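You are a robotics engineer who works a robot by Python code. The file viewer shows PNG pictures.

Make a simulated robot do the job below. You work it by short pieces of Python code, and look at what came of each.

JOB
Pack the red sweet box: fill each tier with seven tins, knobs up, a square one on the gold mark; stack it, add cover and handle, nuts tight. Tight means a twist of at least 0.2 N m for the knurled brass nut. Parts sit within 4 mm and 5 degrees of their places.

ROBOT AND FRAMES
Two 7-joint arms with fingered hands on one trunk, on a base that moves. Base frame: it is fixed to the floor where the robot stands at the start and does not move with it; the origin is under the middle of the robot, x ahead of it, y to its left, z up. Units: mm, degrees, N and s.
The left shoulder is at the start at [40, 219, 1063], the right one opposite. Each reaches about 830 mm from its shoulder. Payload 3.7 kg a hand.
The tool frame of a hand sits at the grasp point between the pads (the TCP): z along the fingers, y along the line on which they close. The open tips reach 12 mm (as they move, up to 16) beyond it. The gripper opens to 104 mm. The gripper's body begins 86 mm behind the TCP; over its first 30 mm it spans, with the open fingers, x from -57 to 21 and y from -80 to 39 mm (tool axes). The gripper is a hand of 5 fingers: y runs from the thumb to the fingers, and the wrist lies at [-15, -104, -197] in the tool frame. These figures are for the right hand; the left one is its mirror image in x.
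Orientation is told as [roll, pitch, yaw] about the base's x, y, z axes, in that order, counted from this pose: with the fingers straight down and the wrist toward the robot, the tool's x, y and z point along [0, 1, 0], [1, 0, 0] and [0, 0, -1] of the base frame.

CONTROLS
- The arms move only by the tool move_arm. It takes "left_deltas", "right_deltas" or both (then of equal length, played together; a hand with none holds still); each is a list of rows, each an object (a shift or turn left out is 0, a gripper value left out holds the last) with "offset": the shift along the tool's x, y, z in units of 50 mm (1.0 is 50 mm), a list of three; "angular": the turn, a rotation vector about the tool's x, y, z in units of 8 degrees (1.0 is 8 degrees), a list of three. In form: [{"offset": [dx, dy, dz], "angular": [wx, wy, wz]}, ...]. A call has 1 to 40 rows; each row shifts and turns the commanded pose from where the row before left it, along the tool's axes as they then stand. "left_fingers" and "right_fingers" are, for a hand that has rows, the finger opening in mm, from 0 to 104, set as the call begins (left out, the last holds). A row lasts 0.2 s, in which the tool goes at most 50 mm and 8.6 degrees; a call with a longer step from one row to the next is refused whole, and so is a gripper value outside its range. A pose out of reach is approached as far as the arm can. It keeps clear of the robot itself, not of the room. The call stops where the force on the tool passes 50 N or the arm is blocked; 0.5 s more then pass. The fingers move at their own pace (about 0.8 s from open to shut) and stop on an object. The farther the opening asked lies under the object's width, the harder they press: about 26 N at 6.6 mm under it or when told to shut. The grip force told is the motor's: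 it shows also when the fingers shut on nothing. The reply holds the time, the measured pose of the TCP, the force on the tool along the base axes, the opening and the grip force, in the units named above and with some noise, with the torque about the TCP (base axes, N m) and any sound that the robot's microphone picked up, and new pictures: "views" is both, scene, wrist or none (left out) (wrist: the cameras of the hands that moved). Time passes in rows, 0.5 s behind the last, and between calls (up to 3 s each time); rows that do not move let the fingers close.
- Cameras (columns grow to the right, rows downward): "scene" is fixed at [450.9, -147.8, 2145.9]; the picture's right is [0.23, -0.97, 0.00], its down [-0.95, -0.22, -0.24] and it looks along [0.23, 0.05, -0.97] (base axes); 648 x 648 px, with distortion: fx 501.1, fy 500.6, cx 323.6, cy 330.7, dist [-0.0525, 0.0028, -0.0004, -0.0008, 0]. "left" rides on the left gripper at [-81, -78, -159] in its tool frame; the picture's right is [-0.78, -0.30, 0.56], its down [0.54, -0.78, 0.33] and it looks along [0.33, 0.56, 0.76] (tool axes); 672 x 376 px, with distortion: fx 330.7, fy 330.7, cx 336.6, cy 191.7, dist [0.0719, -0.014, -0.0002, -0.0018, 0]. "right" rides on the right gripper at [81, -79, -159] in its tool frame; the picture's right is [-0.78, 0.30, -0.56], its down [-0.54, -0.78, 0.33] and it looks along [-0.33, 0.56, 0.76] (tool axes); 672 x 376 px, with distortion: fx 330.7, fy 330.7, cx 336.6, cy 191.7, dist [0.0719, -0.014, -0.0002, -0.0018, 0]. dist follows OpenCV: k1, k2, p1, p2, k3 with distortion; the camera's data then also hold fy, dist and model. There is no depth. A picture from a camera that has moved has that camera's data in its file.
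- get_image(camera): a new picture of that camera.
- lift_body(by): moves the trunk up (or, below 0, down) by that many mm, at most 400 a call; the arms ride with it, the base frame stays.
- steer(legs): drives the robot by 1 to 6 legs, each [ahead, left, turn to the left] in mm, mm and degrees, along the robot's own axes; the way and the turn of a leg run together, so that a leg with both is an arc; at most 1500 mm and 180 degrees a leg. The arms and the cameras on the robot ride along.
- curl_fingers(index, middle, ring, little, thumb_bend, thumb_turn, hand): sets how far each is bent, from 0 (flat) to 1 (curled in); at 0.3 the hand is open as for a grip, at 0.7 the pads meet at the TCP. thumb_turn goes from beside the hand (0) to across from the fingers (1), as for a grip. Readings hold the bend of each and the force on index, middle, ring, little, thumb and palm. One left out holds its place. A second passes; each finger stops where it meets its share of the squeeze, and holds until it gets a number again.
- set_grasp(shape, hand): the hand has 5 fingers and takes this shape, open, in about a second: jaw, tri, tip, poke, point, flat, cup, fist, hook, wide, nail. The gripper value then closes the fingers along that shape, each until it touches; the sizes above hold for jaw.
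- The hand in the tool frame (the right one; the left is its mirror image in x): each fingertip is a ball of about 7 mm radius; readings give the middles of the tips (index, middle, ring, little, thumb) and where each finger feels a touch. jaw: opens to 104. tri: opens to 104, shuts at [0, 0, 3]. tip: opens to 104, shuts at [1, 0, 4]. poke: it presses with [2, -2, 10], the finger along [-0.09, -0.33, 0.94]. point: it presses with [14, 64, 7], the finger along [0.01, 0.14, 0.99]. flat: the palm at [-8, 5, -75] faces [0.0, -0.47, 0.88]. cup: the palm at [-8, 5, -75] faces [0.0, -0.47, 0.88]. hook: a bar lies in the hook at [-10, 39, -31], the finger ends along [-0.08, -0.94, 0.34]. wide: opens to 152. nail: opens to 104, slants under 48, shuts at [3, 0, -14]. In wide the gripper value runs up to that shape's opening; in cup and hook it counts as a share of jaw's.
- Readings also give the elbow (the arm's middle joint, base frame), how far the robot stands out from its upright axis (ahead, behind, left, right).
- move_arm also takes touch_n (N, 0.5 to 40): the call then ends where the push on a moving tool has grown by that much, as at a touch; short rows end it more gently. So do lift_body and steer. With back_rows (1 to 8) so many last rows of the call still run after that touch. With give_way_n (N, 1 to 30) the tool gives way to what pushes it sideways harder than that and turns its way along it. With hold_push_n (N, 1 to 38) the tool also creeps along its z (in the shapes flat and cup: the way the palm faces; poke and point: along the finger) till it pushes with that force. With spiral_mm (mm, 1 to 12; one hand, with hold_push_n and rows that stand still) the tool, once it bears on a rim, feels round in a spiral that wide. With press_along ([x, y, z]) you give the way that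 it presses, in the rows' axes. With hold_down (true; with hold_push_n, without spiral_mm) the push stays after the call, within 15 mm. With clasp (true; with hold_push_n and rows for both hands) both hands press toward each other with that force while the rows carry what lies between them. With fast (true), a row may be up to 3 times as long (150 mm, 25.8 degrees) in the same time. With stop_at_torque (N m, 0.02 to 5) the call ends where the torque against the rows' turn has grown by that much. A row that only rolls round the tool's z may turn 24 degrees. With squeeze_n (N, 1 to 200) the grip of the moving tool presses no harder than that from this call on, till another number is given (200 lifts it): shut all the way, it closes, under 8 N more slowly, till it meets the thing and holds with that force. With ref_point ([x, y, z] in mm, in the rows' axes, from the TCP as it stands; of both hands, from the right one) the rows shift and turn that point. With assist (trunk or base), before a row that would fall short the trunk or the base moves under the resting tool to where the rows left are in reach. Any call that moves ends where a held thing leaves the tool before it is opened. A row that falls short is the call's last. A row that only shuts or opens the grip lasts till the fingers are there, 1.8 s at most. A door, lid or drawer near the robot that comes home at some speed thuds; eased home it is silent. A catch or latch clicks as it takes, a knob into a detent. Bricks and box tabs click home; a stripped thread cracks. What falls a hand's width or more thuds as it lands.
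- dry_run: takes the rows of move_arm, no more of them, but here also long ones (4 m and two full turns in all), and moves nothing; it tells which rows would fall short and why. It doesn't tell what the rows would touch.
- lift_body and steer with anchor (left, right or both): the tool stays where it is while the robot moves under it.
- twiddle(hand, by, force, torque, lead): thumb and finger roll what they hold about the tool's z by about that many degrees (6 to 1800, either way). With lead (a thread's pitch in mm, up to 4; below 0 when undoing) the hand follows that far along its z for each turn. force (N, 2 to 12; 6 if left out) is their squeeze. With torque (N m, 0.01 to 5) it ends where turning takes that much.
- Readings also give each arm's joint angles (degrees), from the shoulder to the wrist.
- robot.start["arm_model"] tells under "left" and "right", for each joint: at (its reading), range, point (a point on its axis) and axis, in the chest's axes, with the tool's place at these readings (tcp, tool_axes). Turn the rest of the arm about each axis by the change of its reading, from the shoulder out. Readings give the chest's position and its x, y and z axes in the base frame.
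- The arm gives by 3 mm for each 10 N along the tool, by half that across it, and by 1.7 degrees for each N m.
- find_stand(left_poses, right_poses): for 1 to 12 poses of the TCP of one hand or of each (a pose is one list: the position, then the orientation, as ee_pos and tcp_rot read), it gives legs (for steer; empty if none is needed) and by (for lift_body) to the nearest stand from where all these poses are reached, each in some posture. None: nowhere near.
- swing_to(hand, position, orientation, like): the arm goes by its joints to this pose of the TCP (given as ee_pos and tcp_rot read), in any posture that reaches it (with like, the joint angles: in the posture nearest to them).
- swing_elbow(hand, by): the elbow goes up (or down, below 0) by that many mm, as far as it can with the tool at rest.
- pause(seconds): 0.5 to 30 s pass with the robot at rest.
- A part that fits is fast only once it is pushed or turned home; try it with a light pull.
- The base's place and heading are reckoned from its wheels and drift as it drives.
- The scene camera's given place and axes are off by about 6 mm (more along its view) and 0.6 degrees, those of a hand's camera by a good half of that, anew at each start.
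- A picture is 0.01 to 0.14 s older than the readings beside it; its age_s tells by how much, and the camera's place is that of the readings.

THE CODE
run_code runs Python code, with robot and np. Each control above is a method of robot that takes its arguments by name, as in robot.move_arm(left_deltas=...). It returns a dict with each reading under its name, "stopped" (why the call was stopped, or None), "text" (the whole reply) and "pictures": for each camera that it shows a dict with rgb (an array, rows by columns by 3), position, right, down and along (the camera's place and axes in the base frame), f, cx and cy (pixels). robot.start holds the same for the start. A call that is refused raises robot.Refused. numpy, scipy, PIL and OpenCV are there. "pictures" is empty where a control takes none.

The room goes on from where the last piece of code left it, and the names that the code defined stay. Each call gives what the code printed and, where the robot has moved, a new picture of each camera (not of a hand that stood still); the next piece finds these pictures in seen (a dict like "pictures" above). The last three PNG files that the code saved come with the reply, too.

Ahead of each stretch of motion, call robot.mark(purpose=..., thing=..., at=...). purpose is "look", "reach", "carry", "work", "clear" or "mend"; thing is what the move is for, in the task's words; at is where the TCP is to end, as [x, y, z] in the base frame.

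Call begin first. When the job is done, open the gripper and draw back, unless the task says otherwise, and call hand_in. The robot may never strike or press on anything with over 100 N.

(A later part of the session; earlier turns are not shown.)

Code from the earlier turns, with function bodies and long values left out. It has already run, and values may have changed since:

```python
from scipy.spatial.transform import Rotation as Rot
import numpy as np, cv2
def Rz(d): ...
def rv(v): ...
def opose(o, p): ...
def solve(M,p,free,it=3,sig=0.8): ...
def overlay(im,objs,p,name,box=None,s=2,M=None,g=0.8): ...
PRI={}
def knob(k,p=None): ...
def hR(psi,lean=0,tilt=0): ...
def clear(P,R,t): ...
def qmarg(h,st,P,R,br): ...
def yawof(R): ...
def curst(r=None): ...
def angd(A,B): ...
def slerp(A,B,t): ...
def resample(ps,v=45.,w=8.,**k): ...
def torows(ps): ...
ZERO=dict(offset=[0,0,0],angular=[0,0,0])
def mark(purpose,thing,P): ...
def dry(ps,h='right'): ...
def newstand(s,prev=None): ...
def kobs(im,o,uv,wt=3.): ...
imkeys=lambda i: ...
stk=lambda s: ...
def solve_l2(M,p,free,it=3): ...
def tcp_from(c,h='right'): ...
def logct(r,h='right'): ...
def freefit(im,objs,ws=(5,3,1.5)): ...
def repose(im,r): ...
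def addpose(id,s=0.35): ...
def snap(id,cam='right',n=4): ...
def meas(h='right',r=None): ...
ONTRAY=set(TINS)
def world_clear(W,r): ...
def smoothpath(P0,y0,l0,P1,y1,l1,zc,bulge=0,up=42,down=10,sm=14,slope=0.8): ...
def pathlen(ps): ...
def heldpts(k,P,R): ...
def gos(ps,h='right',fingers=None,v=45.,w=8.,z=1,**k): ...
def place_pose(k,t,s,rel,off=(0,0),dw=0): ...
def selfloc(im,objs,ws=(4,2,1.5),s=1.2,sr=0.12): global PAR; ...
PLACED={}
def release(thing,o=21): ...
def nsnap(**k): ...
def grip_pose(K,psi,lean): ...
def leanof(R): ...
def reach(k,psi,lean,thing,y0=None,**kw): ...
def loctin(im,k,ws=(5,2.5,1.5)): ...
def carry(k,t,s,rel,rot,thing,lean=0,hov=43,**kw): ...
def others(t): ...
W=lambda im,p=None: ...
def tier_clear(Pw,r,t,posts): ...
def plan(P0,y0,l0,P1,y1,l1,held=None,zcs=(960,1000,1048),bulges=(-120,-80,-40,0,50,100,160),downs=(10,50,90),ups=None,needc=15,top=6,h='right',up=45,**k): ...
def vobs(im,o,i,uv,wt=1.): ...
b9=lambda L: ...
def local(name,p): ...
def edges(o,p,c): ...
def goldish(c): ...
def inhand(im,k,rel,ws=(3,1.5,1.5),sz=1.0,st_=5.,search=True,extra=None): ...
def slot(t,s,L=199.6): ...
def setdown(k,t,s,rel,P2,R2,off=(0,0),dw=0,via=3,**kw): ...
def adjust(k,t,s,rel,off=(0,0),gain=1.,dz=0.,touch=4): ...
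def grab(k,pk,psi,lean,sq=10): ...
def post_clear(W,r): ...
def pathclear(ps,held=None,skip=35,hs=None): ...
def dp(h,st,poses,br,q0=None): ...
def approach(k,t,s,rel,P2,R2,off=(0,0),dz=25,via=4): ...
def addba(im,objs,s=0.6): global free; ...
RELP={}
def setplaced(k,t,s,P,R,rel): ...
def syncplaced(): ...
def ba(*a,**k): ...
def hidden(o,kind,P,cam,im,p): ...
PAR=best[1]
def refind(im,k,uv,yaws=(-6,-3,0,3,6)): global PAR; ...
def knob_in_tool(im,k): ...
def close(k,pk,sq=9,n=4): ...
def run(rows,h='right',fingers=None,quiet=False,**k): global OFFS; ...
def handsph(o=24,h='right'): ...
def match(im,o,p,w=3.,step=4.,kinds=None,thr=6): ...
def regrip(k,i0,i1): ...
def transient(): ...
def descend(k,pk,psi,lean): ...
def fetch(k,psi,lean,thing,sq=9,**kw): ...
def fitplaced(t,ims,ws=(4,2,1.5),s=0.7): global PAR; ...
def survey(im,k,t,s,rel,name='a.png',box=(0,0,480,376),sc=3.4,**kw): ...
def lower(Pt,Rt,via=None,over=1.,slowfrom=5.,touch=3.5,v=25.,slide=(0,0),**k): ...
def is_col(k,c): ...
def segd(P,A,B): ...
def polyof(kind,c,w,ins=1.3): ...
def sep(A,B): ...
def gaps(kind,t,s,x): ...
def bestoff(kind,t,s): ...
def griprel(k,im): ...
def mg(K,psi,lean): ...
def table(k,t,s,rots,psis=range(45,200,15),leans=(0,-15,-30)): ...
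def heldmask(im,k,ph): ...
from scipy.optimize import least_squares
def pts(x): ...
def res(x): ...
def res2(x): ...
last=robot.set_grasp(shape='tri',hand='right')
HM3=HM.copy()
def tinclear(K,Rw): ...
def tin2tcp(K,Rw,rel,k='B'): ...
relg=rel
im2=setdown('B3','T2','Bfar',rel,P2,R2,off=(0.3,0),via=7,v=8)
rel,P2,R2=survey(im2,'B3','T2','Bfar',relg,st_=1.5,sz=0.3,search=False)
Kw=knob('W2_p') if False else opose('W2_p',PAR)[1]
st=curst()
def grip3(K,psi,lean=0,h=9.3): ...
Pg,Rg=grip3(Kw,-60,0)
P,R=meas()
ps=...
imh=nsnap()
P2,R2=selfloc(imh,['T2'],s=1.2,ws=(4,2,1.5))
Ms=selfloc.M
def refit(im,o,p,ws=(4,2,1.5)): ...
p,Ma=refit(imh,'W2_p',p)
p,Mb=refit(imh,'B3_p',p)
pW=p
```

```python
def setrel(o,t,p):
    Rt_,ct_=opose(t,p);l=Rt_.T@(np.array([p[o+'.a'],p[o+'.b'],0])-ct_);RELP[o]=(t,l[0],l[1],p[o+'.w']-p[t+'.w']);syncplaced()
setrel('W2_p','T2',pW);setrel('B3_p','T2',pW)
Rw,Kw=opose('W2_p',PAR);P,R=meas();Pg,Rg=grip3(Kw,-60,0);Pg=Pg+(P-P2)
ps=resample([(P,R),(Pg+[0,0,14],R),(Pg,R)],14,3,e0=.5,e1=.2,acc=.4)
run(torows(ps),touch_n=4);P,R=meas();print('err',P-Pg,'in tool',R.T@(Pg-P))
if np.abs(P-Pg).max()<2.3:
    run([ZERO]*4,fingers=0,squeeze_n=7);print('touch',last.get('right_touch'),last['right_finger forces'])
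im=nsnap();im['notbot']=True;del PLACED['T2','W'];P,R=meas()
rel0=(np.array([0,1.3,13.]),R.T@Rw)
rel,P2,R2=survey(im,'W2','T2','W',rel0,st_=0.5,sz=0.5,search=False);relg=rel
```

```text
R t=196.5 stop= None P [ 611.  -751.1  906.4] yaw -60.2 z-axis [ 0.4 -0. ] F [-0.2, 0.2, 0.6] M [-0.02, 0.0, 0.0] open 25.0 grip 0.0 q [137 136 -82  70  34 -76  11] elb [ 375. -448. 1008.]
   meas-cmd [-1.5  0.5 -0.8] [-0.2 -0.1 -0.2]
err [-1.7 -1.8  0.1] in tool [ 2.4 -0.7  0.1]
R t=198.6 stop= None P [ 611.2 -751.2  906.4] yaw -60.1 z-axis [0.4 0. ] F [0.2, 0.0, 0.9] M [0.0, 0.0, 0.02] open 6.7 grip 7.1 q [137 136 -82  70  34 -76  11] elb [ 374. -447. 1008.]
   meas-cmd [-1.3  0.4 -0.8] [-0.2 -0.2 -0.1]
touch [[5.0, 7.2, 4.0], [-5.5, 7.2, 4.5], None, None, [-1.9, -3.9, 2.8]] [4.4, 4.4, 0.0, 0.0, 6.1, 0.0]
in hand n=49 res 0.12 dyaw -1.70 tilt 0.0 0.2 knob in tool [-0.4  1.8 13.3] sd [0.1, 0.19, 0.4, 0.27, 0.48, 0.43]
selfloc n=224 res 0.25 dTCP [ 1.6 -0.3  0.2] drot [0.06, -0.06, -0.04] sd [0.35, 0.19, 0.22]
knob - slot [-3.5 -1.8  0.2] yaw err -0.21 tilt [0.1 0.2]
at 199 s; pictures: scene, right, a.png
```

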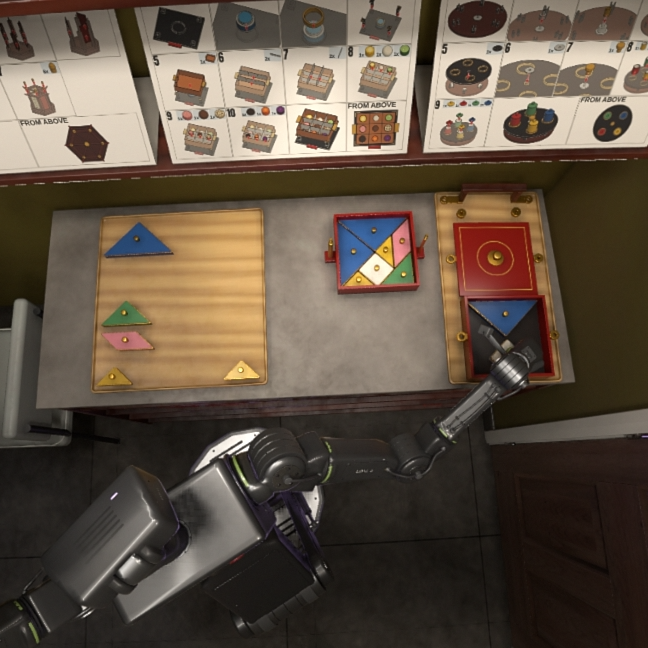

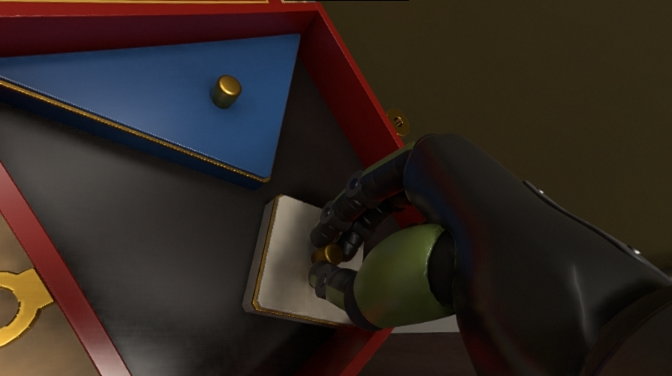

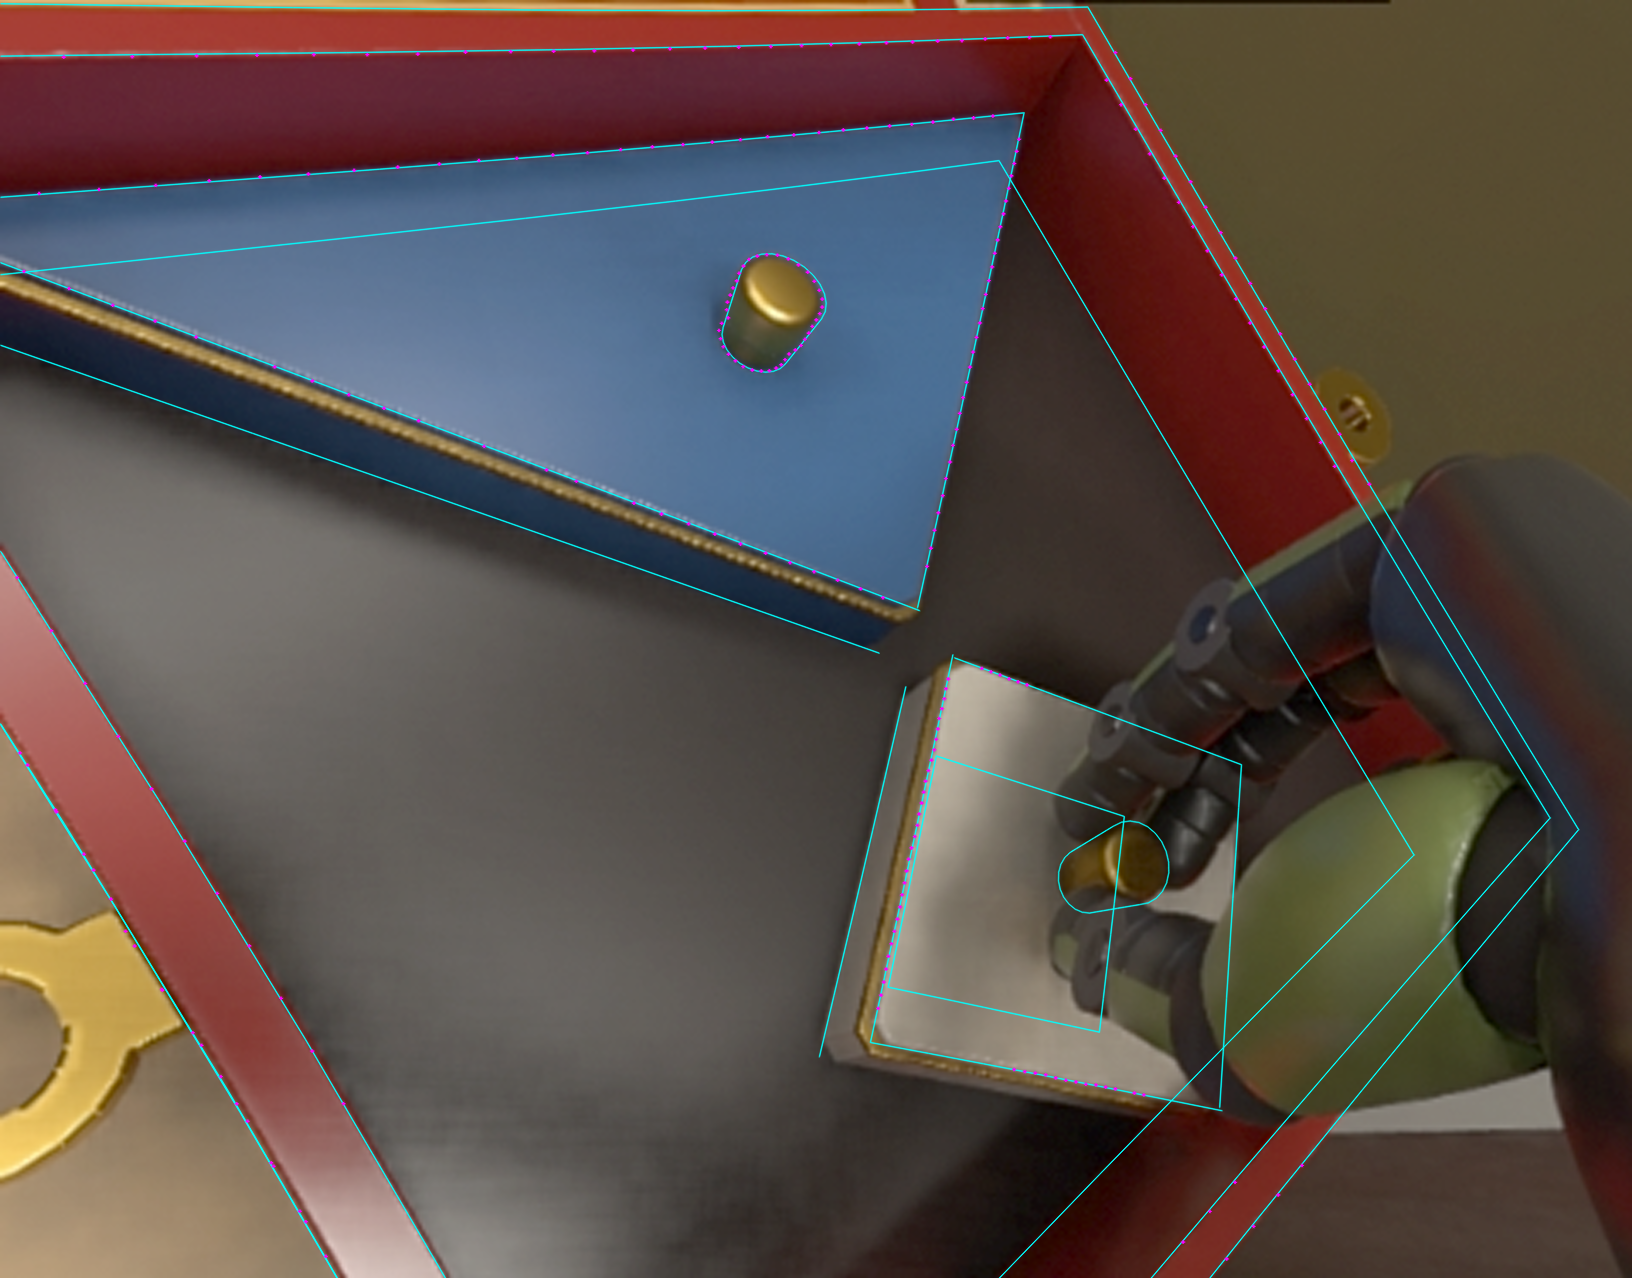

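```python
im2=adjust('W2','T2','W',rel,off=(0.2,0.1),dz=0.3);im2['notbot']=True
rel,P2,R2=survey(im2,'W2','T2','W',relg,st_=0.7,sz=0.3,search=False)
```

```text
R t=199.6 stop= None P [ 616.4 -748.2  907.2] yaw -60.1 z-axis [0.4 0. ] F [-1.0, 0.5, 0.1] M [-0.04, -0.04, 0.03] open 6.7 grip 7.4 q [138 136 -83  70  34 -76  11] elb [ 377. -449. 1008.]
   meas-cmd [ 0.2  1.4 -0.3] [-0.2 -0.2 -0.3]
 at [1.5 1.  0.5]
in hand n=48 res 0.13 dyaw -0.73 tilt -0.0 0.5 knob in tool [-0.5  1.8 13.3] sd [0.11, 0.16, 0.28, 0.29, 0.65, 0.5]
selfloc n=246 res 0.33 dTCP [ 0.3 -1.5 -0.4] drot [0.01, 0.01, -0.05] sd [0.35, 0.2, 0.24]
knob - slot [ 0.2 -0.1  0.3] yaw err -0.94 tilt [-0.   0.6]
at 200 s; pictures: scene, right, a.png
```

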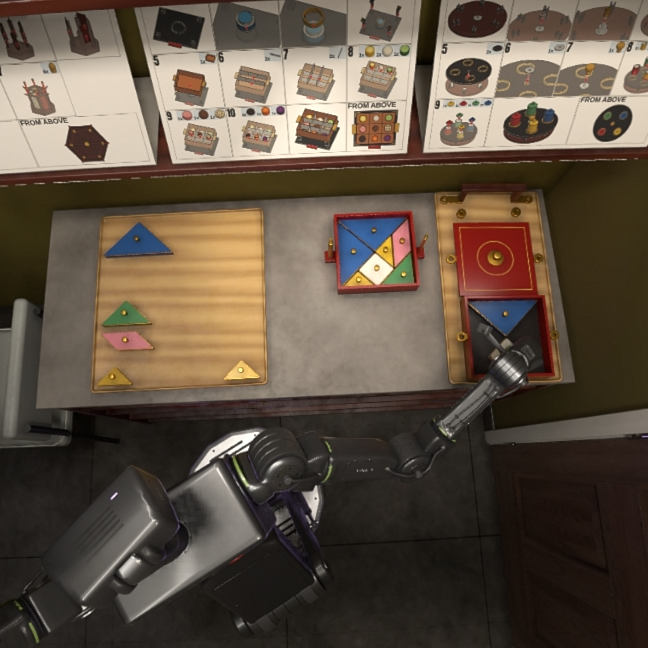

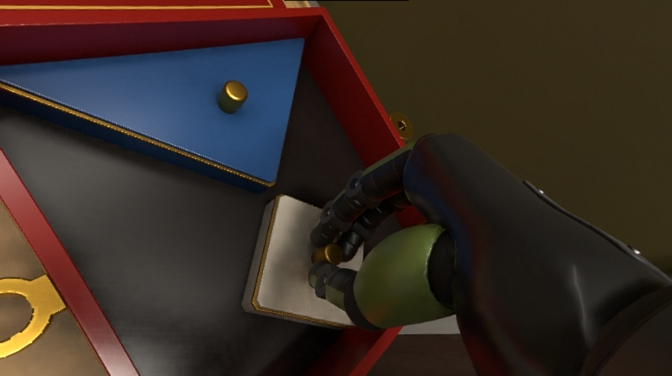

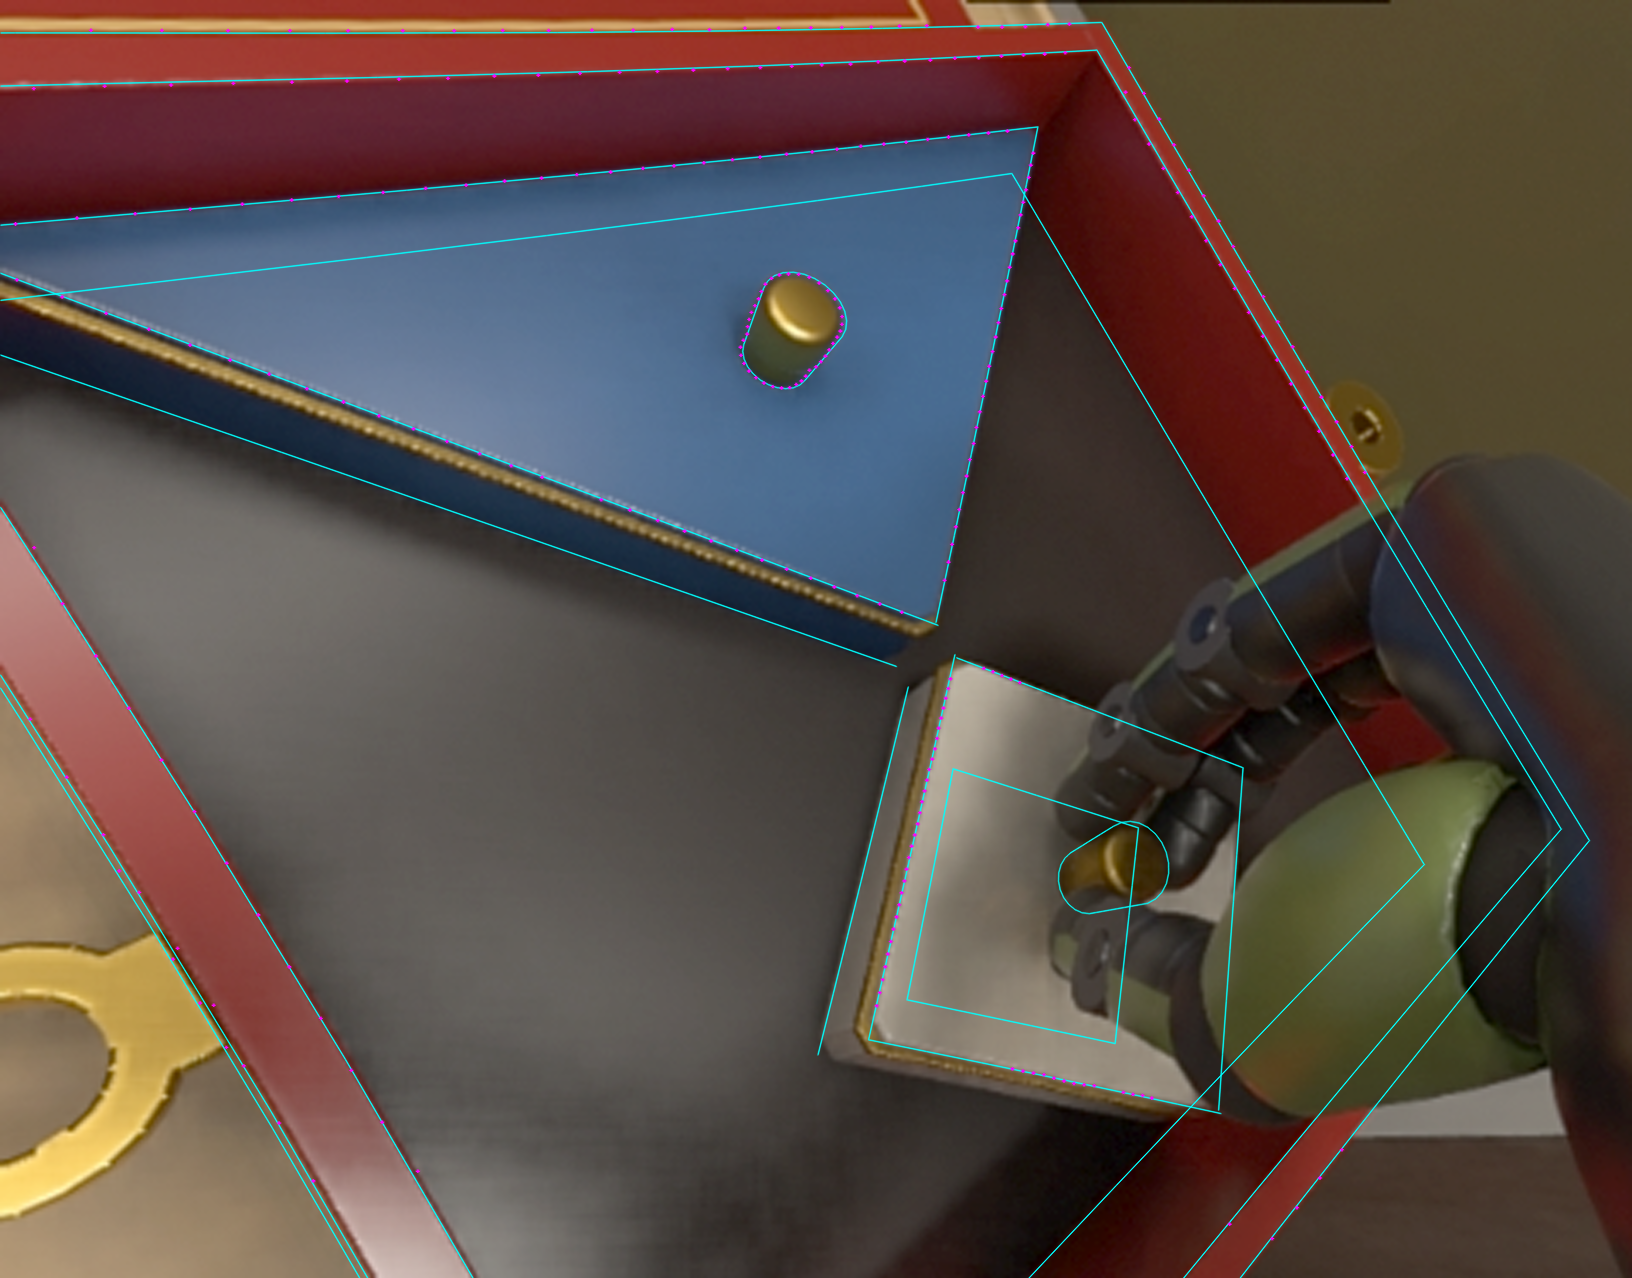

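```python
setplaced('W2','T2','W',P2,R2,rel);release('white square tin',20)
st=curst()
def grip3(K,psi,lean=0,tilt=0,h=None):
    R=hR(psi,lean,tilt);tips=np.array([[9,9.6,4.2],[-9,9.2,4.],[0,-9.6,3.]]);c=np.array([0,1.2,3.7])
    dz=((tips-c)@R.T)[:,2];h=max(9.3,8.0-dz.min()) if h is None else h
    grip3.h=h+dz;return K+[0,0,h]-R@c,R
def mg3(K,psi,l,ti):
    Pg,Rg=grip3(K,psi,l,ti);return min(qmarg('right',st,Pg+[0,0,dz],Rg,0)[1].max() for dz in(0,45))
def table3(k,t,s,rot,psis,lts=((0,0),(-15,0),(0,15),(-12,12),(-12,-12),(0,-15))):
    print('     ',lts)
    for psi in psis:
        o=[]
        for l,ti in lts:
            Pg,Rg=grip3(slot(t,s)[0],psi+rot,l,ti)
            o.append('%4.0f/%4.0f/%3.0f'%(mg3(knob(k),psi,l,ti),mg3(slot(t,s)[0],psi+rot,l,ti),clear(Pg,Rg,t)))
        print(k,s,'psi',psi,'->',psi+rot,' | '.join(o))
print(hR(0,0,15)@[-15,-104,-197])
table3('B1','T2','Bleft',-90,range(45,105,10))
table3('G1','T2','G',-135,range(30,135,15))
table3('P1','T2','P',-90,range(0,105,15))
table3('Y4','T2','Ymid',-270,range(150,225,15))
table3('Y4','T2','Ymid',90,range(-120,-45,15))
```

```text
meas-cmd [-0.2  1.4 -0. ] [-0.2 -0.2 -0.5]
open 19.8 [0.3, 0.6, 0.2]
[-49.5 -15.  217.2]
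      ((0, 0), (-15, 0), (0, 15), (-12, 12), (-12, -12), (0, -15))
B1 Bleft psi 45 -> -45  -31/  28/ 13 |   -5/  26/ 10 |  -83/  25/ 20 |  -63/  33/ 17 |   28/  20/  5 |   27/  18/  6
B1 Bleft psi 55 -> -35  -40/  24/ 17 |   -3/  26/ 13 |  -89/  26/ 23 |  -61/  30/ 19 |   23/  19/  8 |   14/  20/ 10
B1 Bleft psi 65 -> -25  -52/  21/ 22 |  -22/  26/ 17 |  -95/  27/ 26 |  -61/  27/ 22 |   14/  21/ 13 |   -3/  19/ 16
B1 Bleft psi 75 -> -15  -66/  21/ 26 |  -28/  23/ 21 | -103/  28/ 29 |  -63/  24/ 25 |   -0/  19/ 19 |  -39/  17/ 23
B1 Bleft psi 85 -> -5  -82/  23/ 26 |  -38/  20/ 21 | -111/  26/ 25 |  -67/  24/ 23 |  -35/  17/ 22 |  -63/  18/ 26
B1 Bleft psi 95 -> 5 -100/  25/ 20 |  -52/  19/ 16 | -120/  17/ 19 |  -74/  23/ 17 |  -56/  18/ 17 |  -89/  22/ 23
      ((0, 0), (-15, 0), (0, 15), (-12, 12), (-12, -12), (0, -15))
G1 G psi 30 -> -105   45/  18/ -3 |   35/ -31/ -4 |   39/ -41/-10 |   33/ -59/ -9 |   38/  21/  1 |   44/  34/  2
G1 G psi 45 -> -90   48/  28/ -3 |   41/   8/ -4 |   40/ -39/-10 |   37/ -44/ -9 |   46/  34/  2 |   43/  28/  3
G1 G psi 60 -> -75   51/  28/ -3 |   46/  25/ -3 |   41/ -40/-10 |   40/ -32/ -9 |   45/  29/  2 |   46/  26/  1
G1 G psi 75 -> -60   51/  23/ -3 |   50/  30/  1 |   40/ -45/-10 |   42/ -25/ -5 |   48/  25/  2 |   50/  21/  1
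G1 G psi 90 -> -45   50/   8/ -3 |   52/  27/  2 |   39/ -54/-10 |   44/ -22/ -5 |   51/  21/ -2 |   50/  19/ -5
G1 G psi 105 -> -30   46/ -29/ -1 |   52/  25/  1 |   37/ -65/ -5 |   44/ -25/ -1 |   51/  21/ -6 |   43/  13/ -8
G1 G psi 120 -> -15   38/ -54/ -3 |   50/   9/ -2 |   31/ -78/  3 |   44/ -32/  3 |   43/   8/ -9 |   37/ -40/ -9
      ((0, 0), (-15, 0), (0, 15), (-12, 12), (-12, -12), (0, -15))
P1 P psi 0 -> -90   30/ -33/ -3 |   21/ -59/ -4 |   34/ -80/ -6 |   25/ -92/ -7 |   19/  -4/ -1 |   23/  21/ -1
P1 P psi 15 -> -75   35/ -27/ -3 |   26/ -39/ -4 |   37/ -80/-10 |   28/ -78/ -9 |   26/  16/ -3 |   29/  32/ -3
P1 P psi 30 -> -60   41/ -30/ -3 |   32/ -26/ -3 |   40/ -84/-10 |   32/ -69/ -9 |   32/  25/ -3 |   33/  29/ -3
P1 P psi 45 -> -45   42/ -41/ -3 |   38/ -22/ -2 |   42/ -91/-10 |   36/ -64/ -5 |   34/  22/ -1 |   31/  14/ -2
P1 P psi 60 -> -30   43/ -59/ -2 |   41/ -26/  1 |   43/-101/-10 |   40/ -64/ -4 |   32/   7/  1 |   32/ -28/  1
P1 P psi 75 -> -15   46/ -83/  2 |   40/ -39/  4 |   44/-113/ -2 |   43/ -69/  2 |   34/ -34/  5 |   36/ -62/  4
P1 P psi 90 -> 0   52/-109/  9 |   42/ -60/  9 |   43/-126/  7 |   45/ -79/  8 |   38/ -67/ 10 |   44/-101/  9
      ((0, 0), (-15, 0), (0, 15), (-12, 12), (-12, -12), (0, -15))
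Y4 Ymid psi 150 -> -120   22/   2/ 29 |   15/ -61/ 27 |   14/ -40/ 20 |    8/ -74/ 20 |   24/ -34/ 32 |   30/  18/ 37
Y4 Ymid psi 165 -> -105   25/  22/ 29 |   20/ -33/ 27 |   15/ -33/ 18 |   12/ -56/ 19 |   30/  17/ 33 |   26/  37/ 36
Y4 Ymid psi 180 -> -90   27/  35/ 29 |   24/   9/ 30 |   16/ -28/ 18 |   14/ -40/ 21 |   25/  39/ 35 |   22/  33/ 37
Y4 Ymid psi 195 -> -75   26/  38/ 29 |   27/  29/ 31 |   16/ -28/ 18 |   17/ -26/ 25 |   22/  34/ 36 |   19/  29/ 36
Y4 Ymid psi 210 -> -60   24/  34/ 30 |   25/  37/ 33 |   15/ -32/ 21 |   18/  -1/ 28 |   18/  30/ 38 |   16/  26/ 37
      ((0, 0), (-15, 0), (0, 15), (-12, 12), (-12, -12), (0, -15))
Y4 Ymid psi -120 -> -30   20/   8/ 34 |   15/  33/ 43 |   12/ -49/ 27 |   19/   4/ 39 |   13/  25/ 47 |   15/  21/ 38
Y4 Ymid psi -105 -> -15   19/ -32/ 31 |    9/  27/ 48 |   10/ -61/ 29 |   12/  -2/ 43 |    8/  22/ 44 |   13/   4/ 33
Y4 Ymid psi -90 -> 0   14/ -59/ 31 |    2/   7/ 47 |    8/ -74/ 31 |    3/ -28/ 44 |    3/  -1/ 41 |   12/ -51/ 30
Y4 Ymid psi -75 -> 15    7/ -86/ 32 |    1/ -34/ 48 |    1/ -88/ 34 |   -1/ -42/ 47 |   -0/ -53/ 41 |    9/ -91/ 30
Y4 Ymid psi -60 -> 30   -1/-113/ 36 |    4/ -63/ 51 |   -2/-101/ 40 |    6/ -58/ 51 |   -1/ -91/ 44 |    6/-130/ 15
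at 201 s; pictures: scene, right
```

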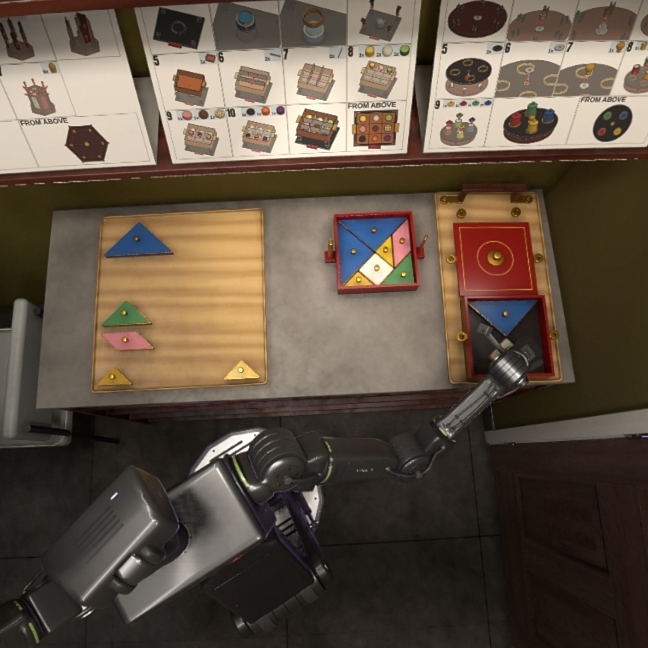

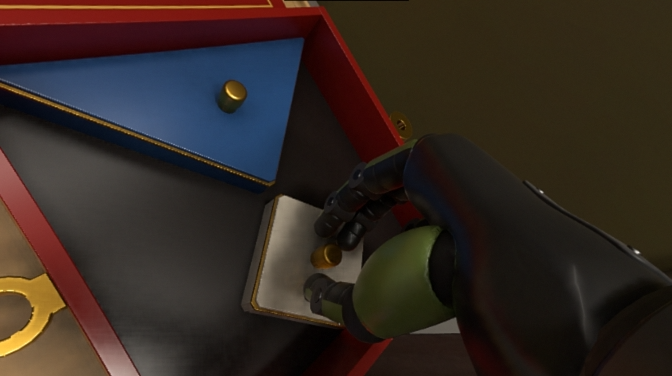

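```python
def ylt(R,y0=None):
    r=least_squares(lambda x:Rot.from_matrix(hR(*x).T@R).as_rotvec(),[yawof(R) if y0 is None else y0,0,0]);return r.x
def plan3(P0,o0,P1,o1,held=None,zcs=(960,1000,1048),bulges=(-120,-80,-40,0,50,100,160),downs=(10,50,90),ups=(45,),needc=15,top=6,h='right',**k):
    st=curst();c=[]
    for zc in zcs:
        for b in bulges:
          for u in ups:
            for dn in downs:
                ps=smoothpath(P0,o0[0],o0[1],P1,o1[0],o1[1],max(zc,P1[2]),b,down=dn,up=u,**k)
                X=np.array([p[0][:2] for p in ps]);s=np.r_[0,np.cumsum(np.linalg.norm(np.diff(X,axis=0),axis=1))];s/=s[-1]
                ps=[(p,R@rv([o0[2]+(o1[2]-o0[2])*f,0,0])) for (p,R),f in zip(ps,s)]
                cl=pathclear(ps[::2]+ps[-1:],held)
                if cl<needc: continue
                rs=resample(ps,40,7,e0=1,e1=1);v,Q=dp(h,st,rs,0,np.array(last[h+'_joint angles']))
                if Q is not None: c.append((pathlen(ps)+8*max(0,25-v)+3*max(0,30-cl),zc,b,u,dn,round(cl),round(v),round(pathlen(ps)),ps))
                break
    c.sort(key=lambda x:x[0])
    for x in c[:top]:
        n,txt=dry(x[-1][1:],h);ok=txt.startswith('every row is in reach');print('plan z,bulge,up,down,clear,margin,len',x[1:-1],n,'ok' if ok else txt[:500])
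        if ok: return x[-1]
    print('NO PLAN',len(c));return None
HM=HM3
def reach3(k,o1,thing,y0=None,**kw):
    P,R=meas();Pg,Rg=grip3(knob(k),*o1);print('tip heights',grip3.h)
    ps=plan3(P,ylt(R,y0),Pg+[0,0,27],o1,None,needc=22,ups=(30,),**kw)
    if ps is None: return None
    print('start dev',np.linalg.norm(ps[0][0]-P).round(2),round(angd(ps[0][1],R),2))
    mark('reach',thing,Pg);gos(ps[1:],fingers=26);print(' err',meas()[0]-ps[-1][0])
    im=nsnap();im['mask']=HM3;return im
def descend3(k,pk,o1):
    for f in 'abw': PAR[k+'.'+f]=pk[k+'.'+f]
    Pg,Rg=grip3(knob(k),*o1);P,R=meas()
    ps=resample([(P,R),(Pg+[0,0,15],Rg),(Pg,Rg)],14,3,e0=.5,e1=.2,acc=.4)
    run(torows(ps),quiet=True);print('at knob err',meas()[0]-Pg,last['right_force'],last['right_finger forces'])
    im=nsnap();im['mask']=HM3;im['notbot']=True;pk=loctin(im,k,ws=(3,1.5));P,R=meas();e=grip3(knob(k,pk),*o1)[0]-P;print('to go',e,'in tool',R.T@e)
    return e,pk
def close3(k,pk,sq,n=4):
    for f in 'abw': PAR[k+'.'+f]=pk[k+'.'+f]
    run([ZERO]*n,fingers=0,squeeze_n=sq);print('touch',last.get('right_touch'),last['right_finger forces'])
    im=nsnap();im['notbot']=True;P,R=meas();Rw,t=opose(k,PAR)
    rel=inhand(im,k,(R.T@(t-P),R.T@Rw),sz=0.6,st_=0.6,search=False);overlay(im,[k+'_h'],inhand.p,'b.png',(100,80,460,376),3,inhand.M);return rel
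def carry3(k,t,s,rel,rot,thing,hov=43,y0=None,**kw):
    P,R=meas();ONTRAY.discard(k);held=heldpts(k,P,R);o0=ylt(R,y0)
    Ks,ws=slot(t,s);Rw=R@rel[1];w0=np.degrees(np.arctan2(Rw[1,0],Rw[0,0]));per={'W':90,'P':180}.get(s,360)
    rot2=rot+(ws-(w0+rot)+per/2)%per-per/2;o1=o0+[rot2,0,0];R1=hR(*o1)
    cen=Ks-Rz(w0+rot2)@[PAR['ko'+k[0]],0,0];P1=cen-R1@rel[0]+[0,0,hov+6]
    kw.setdefault('needc',22);ps=plan3(P,o0,P1,o1,held,**kw)
    if ps is None: return None
    mark('carry',thing,P1-[0,0,hov+6]);gos(ps[1:],w=7.5);print(' err',meas()[0]-P1,last['right_finger forces'],last.get('right_touch'))
    im=nsnap();im['notbot']=True;return im
oB1=(62,-12,-12)
imh=reach3('B1',oB1,'big blue tin')
if imh is not None: pk=loctin(imh,'B1')
```

```text
tip heights [ 8.9 12.7  8. ]
plan z,bulge,up,down,clear,margin,len (960, 50, 30, 10, 27, 10, 1091) 25 ok
start dev 0.0 0.0
R t=207.5 stop= None P [971.1 225.  925.7] yaw 64.7 z-axis [15.7  4.9] F [-0.4, 0.0, 0.3] M [-0.01, 0.01, 0.03] open 24.6 grip 0.1 q [  89   23 -104   46   98  -29  -13] elb [ 692. -112. 1155.]
   meas-cmd [ 1.3  0.9 -3.2] [-0.4 -0.1 -0.2]
 err [-6.3  2.4 -1.4]
tin B1 n=76 res 0.13 moved [1.  0.2 0. ] yaw 0.88 [0.15, 0.21, 0.19]
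at 208 s; pictures: scene, right, left, a.png
```

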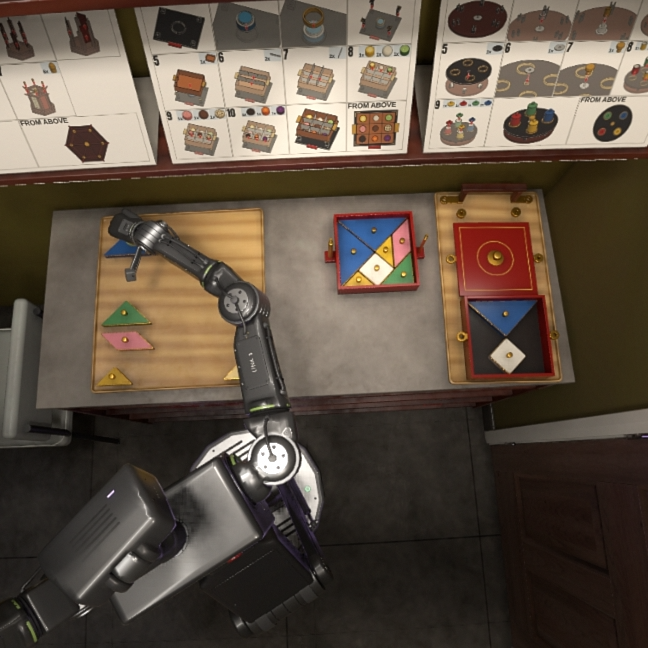

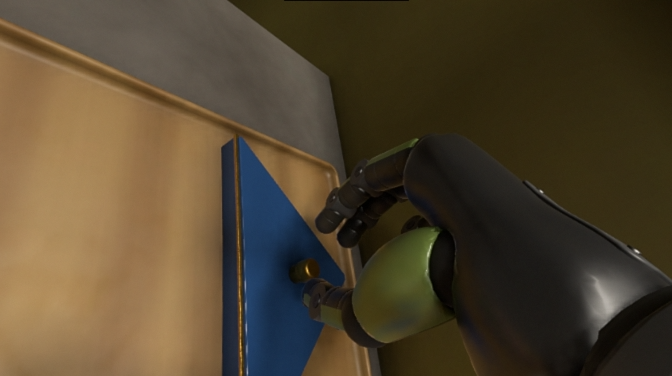

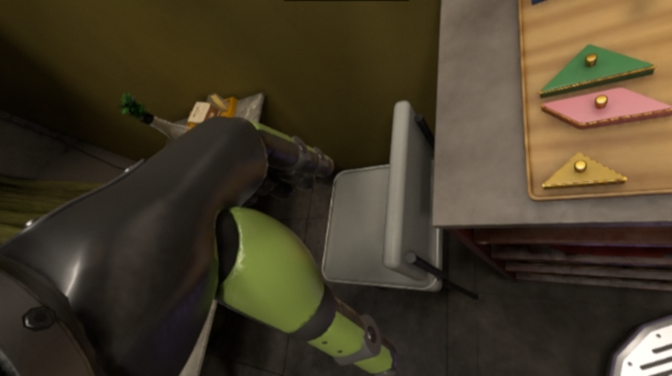

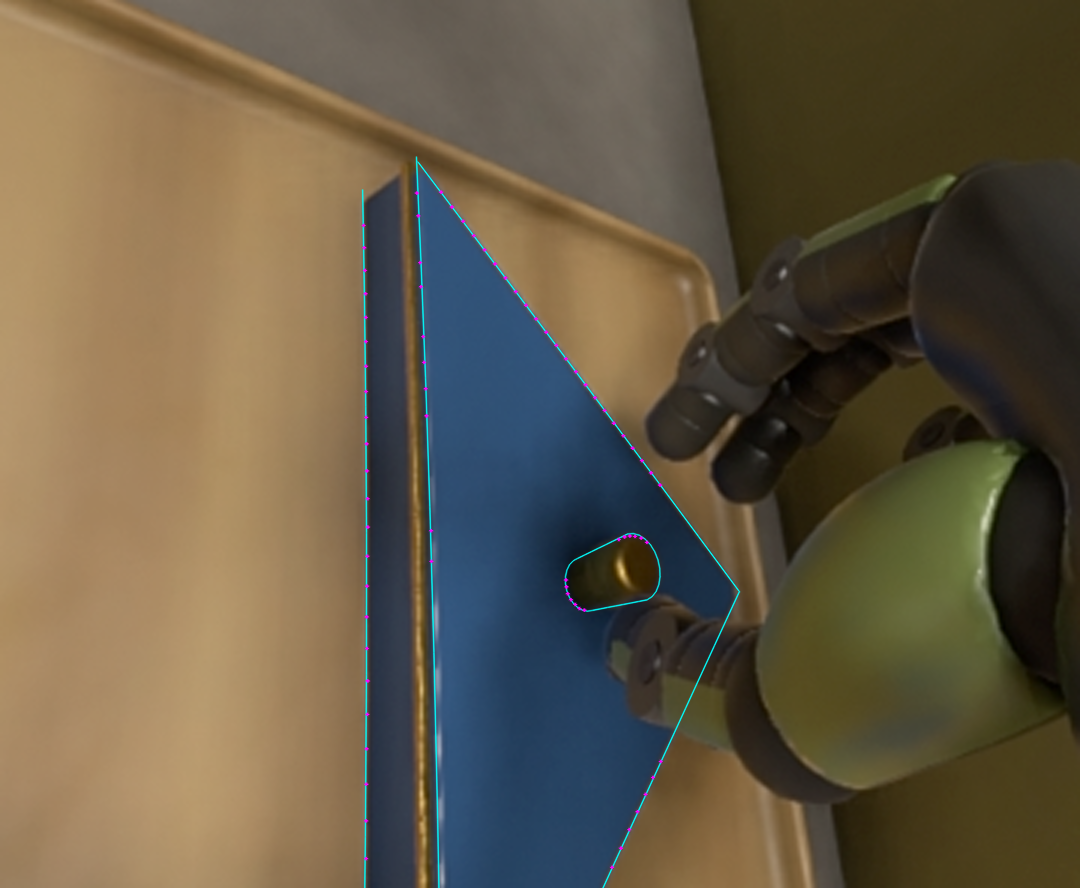

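```python
for f in 'abw': PAR['B1.'+f]=pk['B1.'+f]
Pg,Rg=grip3(knob('B1'),*oB1);P,R=meas()
ps=resample([(P,R),(Pg+[0,0,19],Rg),(Pg,Rg)],12,3,e0=.5,e1=.2,acc=.4)
run(torows(ps),quiet=True);print('at knob err',meas()[0]-Pg,last['right_force'],last['right_finger forces'])
im=nsnap();im['mask']=HM3;im['notbot']=True;pk=loctin(im,'B1',ws=(3,1.5));P,R=meas();e=grip3(knob('B1',pk),*oB1)[0]-P;print('to go',e,'in tool',R.T@e)
if np.abs(e[:2]).max()<1.8 and -1.2<e[2]<1.5: relg=rel=close3('B1',pk,12)
```

```text
meas-cmd [-0.8 -0.2 -0.3] [-0.1  0.1 -0.1]
at knob err [-2.1 -1.   2.8] [-0.3, -0.5, 3.0] [0.0, 0.1, 0.0, 0.1, 3.7, 0.0]
tin B1 n=29 res 0.07 moved [-2.3 -0.8  0. ] yaw 0.94 [0.26, 0.41, 0.42]
to go [-0.2  0.2 -2.8] in tool [ 0.8 -0.5  2.7]
at 209 s; pictures: scene, right, a.png
```

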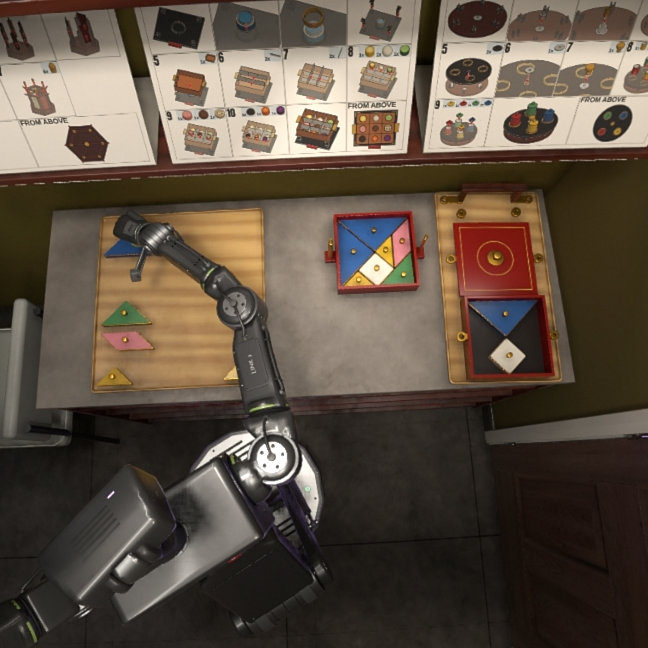

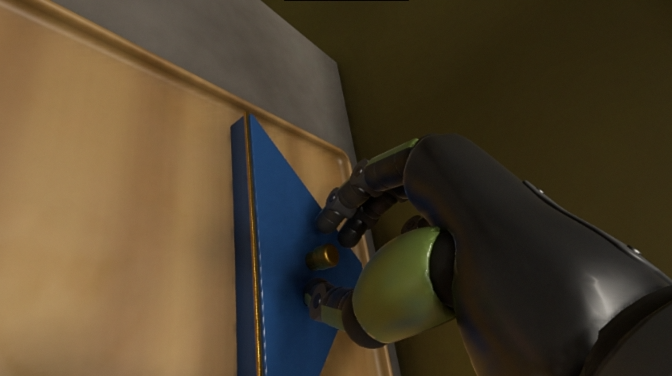

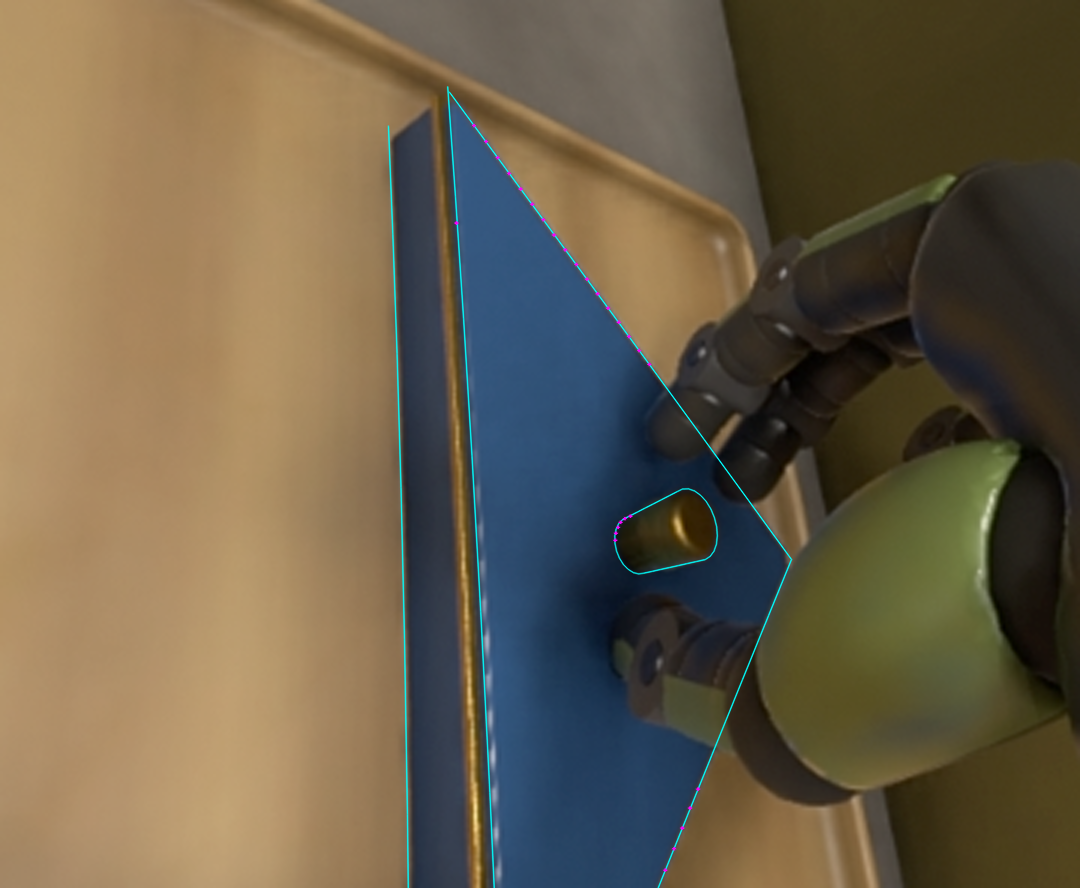

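```python
st=curst();print(last['right_fingertips'],last.get('right_touch'))
P,R=meas();print([(P+R@np.array(t))[2].round(1) for t in last['right_fingertips']])
for o1 in((62,-12,-12),(62,-8,-12),(62,-5,-12),(62,-5,-14),(60,-4,-13)):
    Pg,Rg=grip3(knob('B1',pk),*o1);P1,R1=grip3(slot('T2','Bleft')[0],o1[0]-91,*o1[1:])
    print(o1,grip3.h,[qmarg('right',st,Pg+[0,0,dz],Rg,0)[1].max().round() for dz in(0,45)],clear(P1,R1,'T2').round(),dry([(Pg,Rg),(Pg+[0,0,45],Rg)])[1][:40])
```

```text
[[9.4, 19.4, 4.0], [-8.3, 20.4, 3.8], [-25.3, -7.5, -57.0], [-35.8, -8.0, -62.2], [-0.6, -20.7, 2.8]] [None, None, None, None, [2.7, -23.8, 11.8]]
[np.float64(901.2), np.float64(905.2), np.float64(961.1), np.float64(968.1), np.float64(896.1)]
(62, -12, -12) [ 8.9 12.7  8. ] [np.float64(22.0), np.float64(27.0)] 11.0 every row is in reach
right fingertips a
(62, -8, -12) [ 9.5 12.2  8. ] [np.float64(15.0), np.float64(20.0)] 12.0 every row is in reach
right fingertips a
(62, -5, -12) [10.  11.7  8. ] [np.float64(10.0), np.float64(15.0)] 13.0 every row is in reach
right fingertips a
(62, -5, -14) [10.7 12.3  8. ] [np.float64(14.0), np.float64(19.0)] 13.0 every row is in reach
right fingertips a
(60, -4, -13) [10.5 11.9  8. ] [np.float64(13.0), np.float64(19.0)] 12.0 every row is in reach
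right fingertips a
at 209 s; pictures: scene
```

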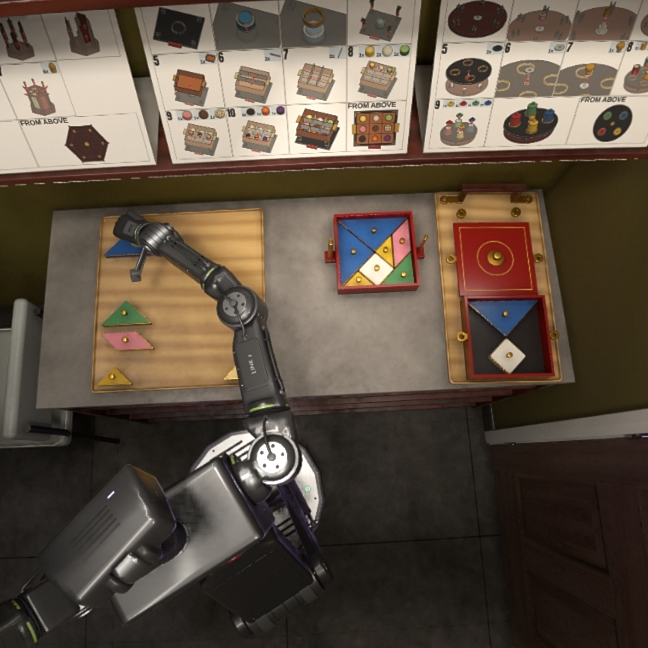

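```python
oB1=(61,-6,-11)
Pg,Rg=grip3(knob('B1',pk),*oB1,h=10.4);print(grip3.h,Pg-P,dry([(Pg,Rg),(Pg+[0,0,45],Rg)])[1][:30])
ps=[(P+(Pg-P)*f,slerp(R,Rg,g)) for f,g in((0,0),(.1,.4),(.6,.8),(1,1))]
run(torows(ps),fingers=16);P,R=meas();print('err',P-Pg,last['right_finger forces'],[(P+R@np.array(t))[2].round(1) for t in last['right_fingertips']])
im=nsnap();im['mask']=HM3;im['notbot']=False;pk=loctin(im,'B1',ws=(3,1.5));P,R=meas();e=grip3(knob('B1',pk),*oB1,h=10.4)[0]-P;print('to go',e,'in tool',R.T@e)
if np.abs(e[:2]).max()<1.8 and -1.0<e[2]<1.5: relg=rel=close3('B1',pk,12)
```

```text
[10.6 12.6  9. ] [ 0.1  0.1 -1.9] every row is in reach
right fi
R t=210.0 stop= None P [977.5 222.4 899.9] yaw 62.2 z-axis [10.7  6.6] F [0.0, 0.2, 1.0] M [0.0, 0.01, 0.0] open 15.8 grip 4.7 q [ 83  19 -95  34 106 -33 -26] elb [ 688.  -94. 1124.]
   meas-cmd [ 0.3  0.2 -1.4] [-0.2 -0.2 -0. ]
err [ 1.1  0.4 -1.1] [1.2, 1.2, 0.0, 0.0, 2.5, 0.1] [np.float64(896.8), np.float64(900.2), np.float64(960.6), np.float64(967.9), np.float64(897.6)]
tin B1 n=56 res 0.16 moved [0.3 1.3 0. ] yaw 1.00 [0.17, 0.31, 0.24]
to go [1.5 1.7 1.1] in tool [-0.6  2.4 -0.6]
R t=210.9 stop= None P [977.6 222.3 899.9] yaw 62.2 z-axis [10.7  6.6] F [-0.4, 0.0, 1.7] M [0.0, 0.03, 0.0] open 12.7 grip 11.7 q [ 83  19 -95  35 106 -33 -26] elb [ 688.  -94. 1124.]
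   meas-cmd [ 0.5  0.  -1.4] [-0.2 -0.2 -0. ]
touch [[5.3, 7.7, 3.0], [-5.2, 8.9, 2.9], None, None, [1.1, -4.0, 2.6]] [4.6, 5.6, 0.1, 0.1, 9.0, 0.0]
in hand n=46 res 0.39 dyaw -0.72 tilt 0.6 -1.3 knob in tool [ 1.7 -0.9 11. ] sd [0.35, 0.35, 0.36, 0.35, 0.48, 0.33]
at 211 s; pictures: scene, right, a.png, b.png
```

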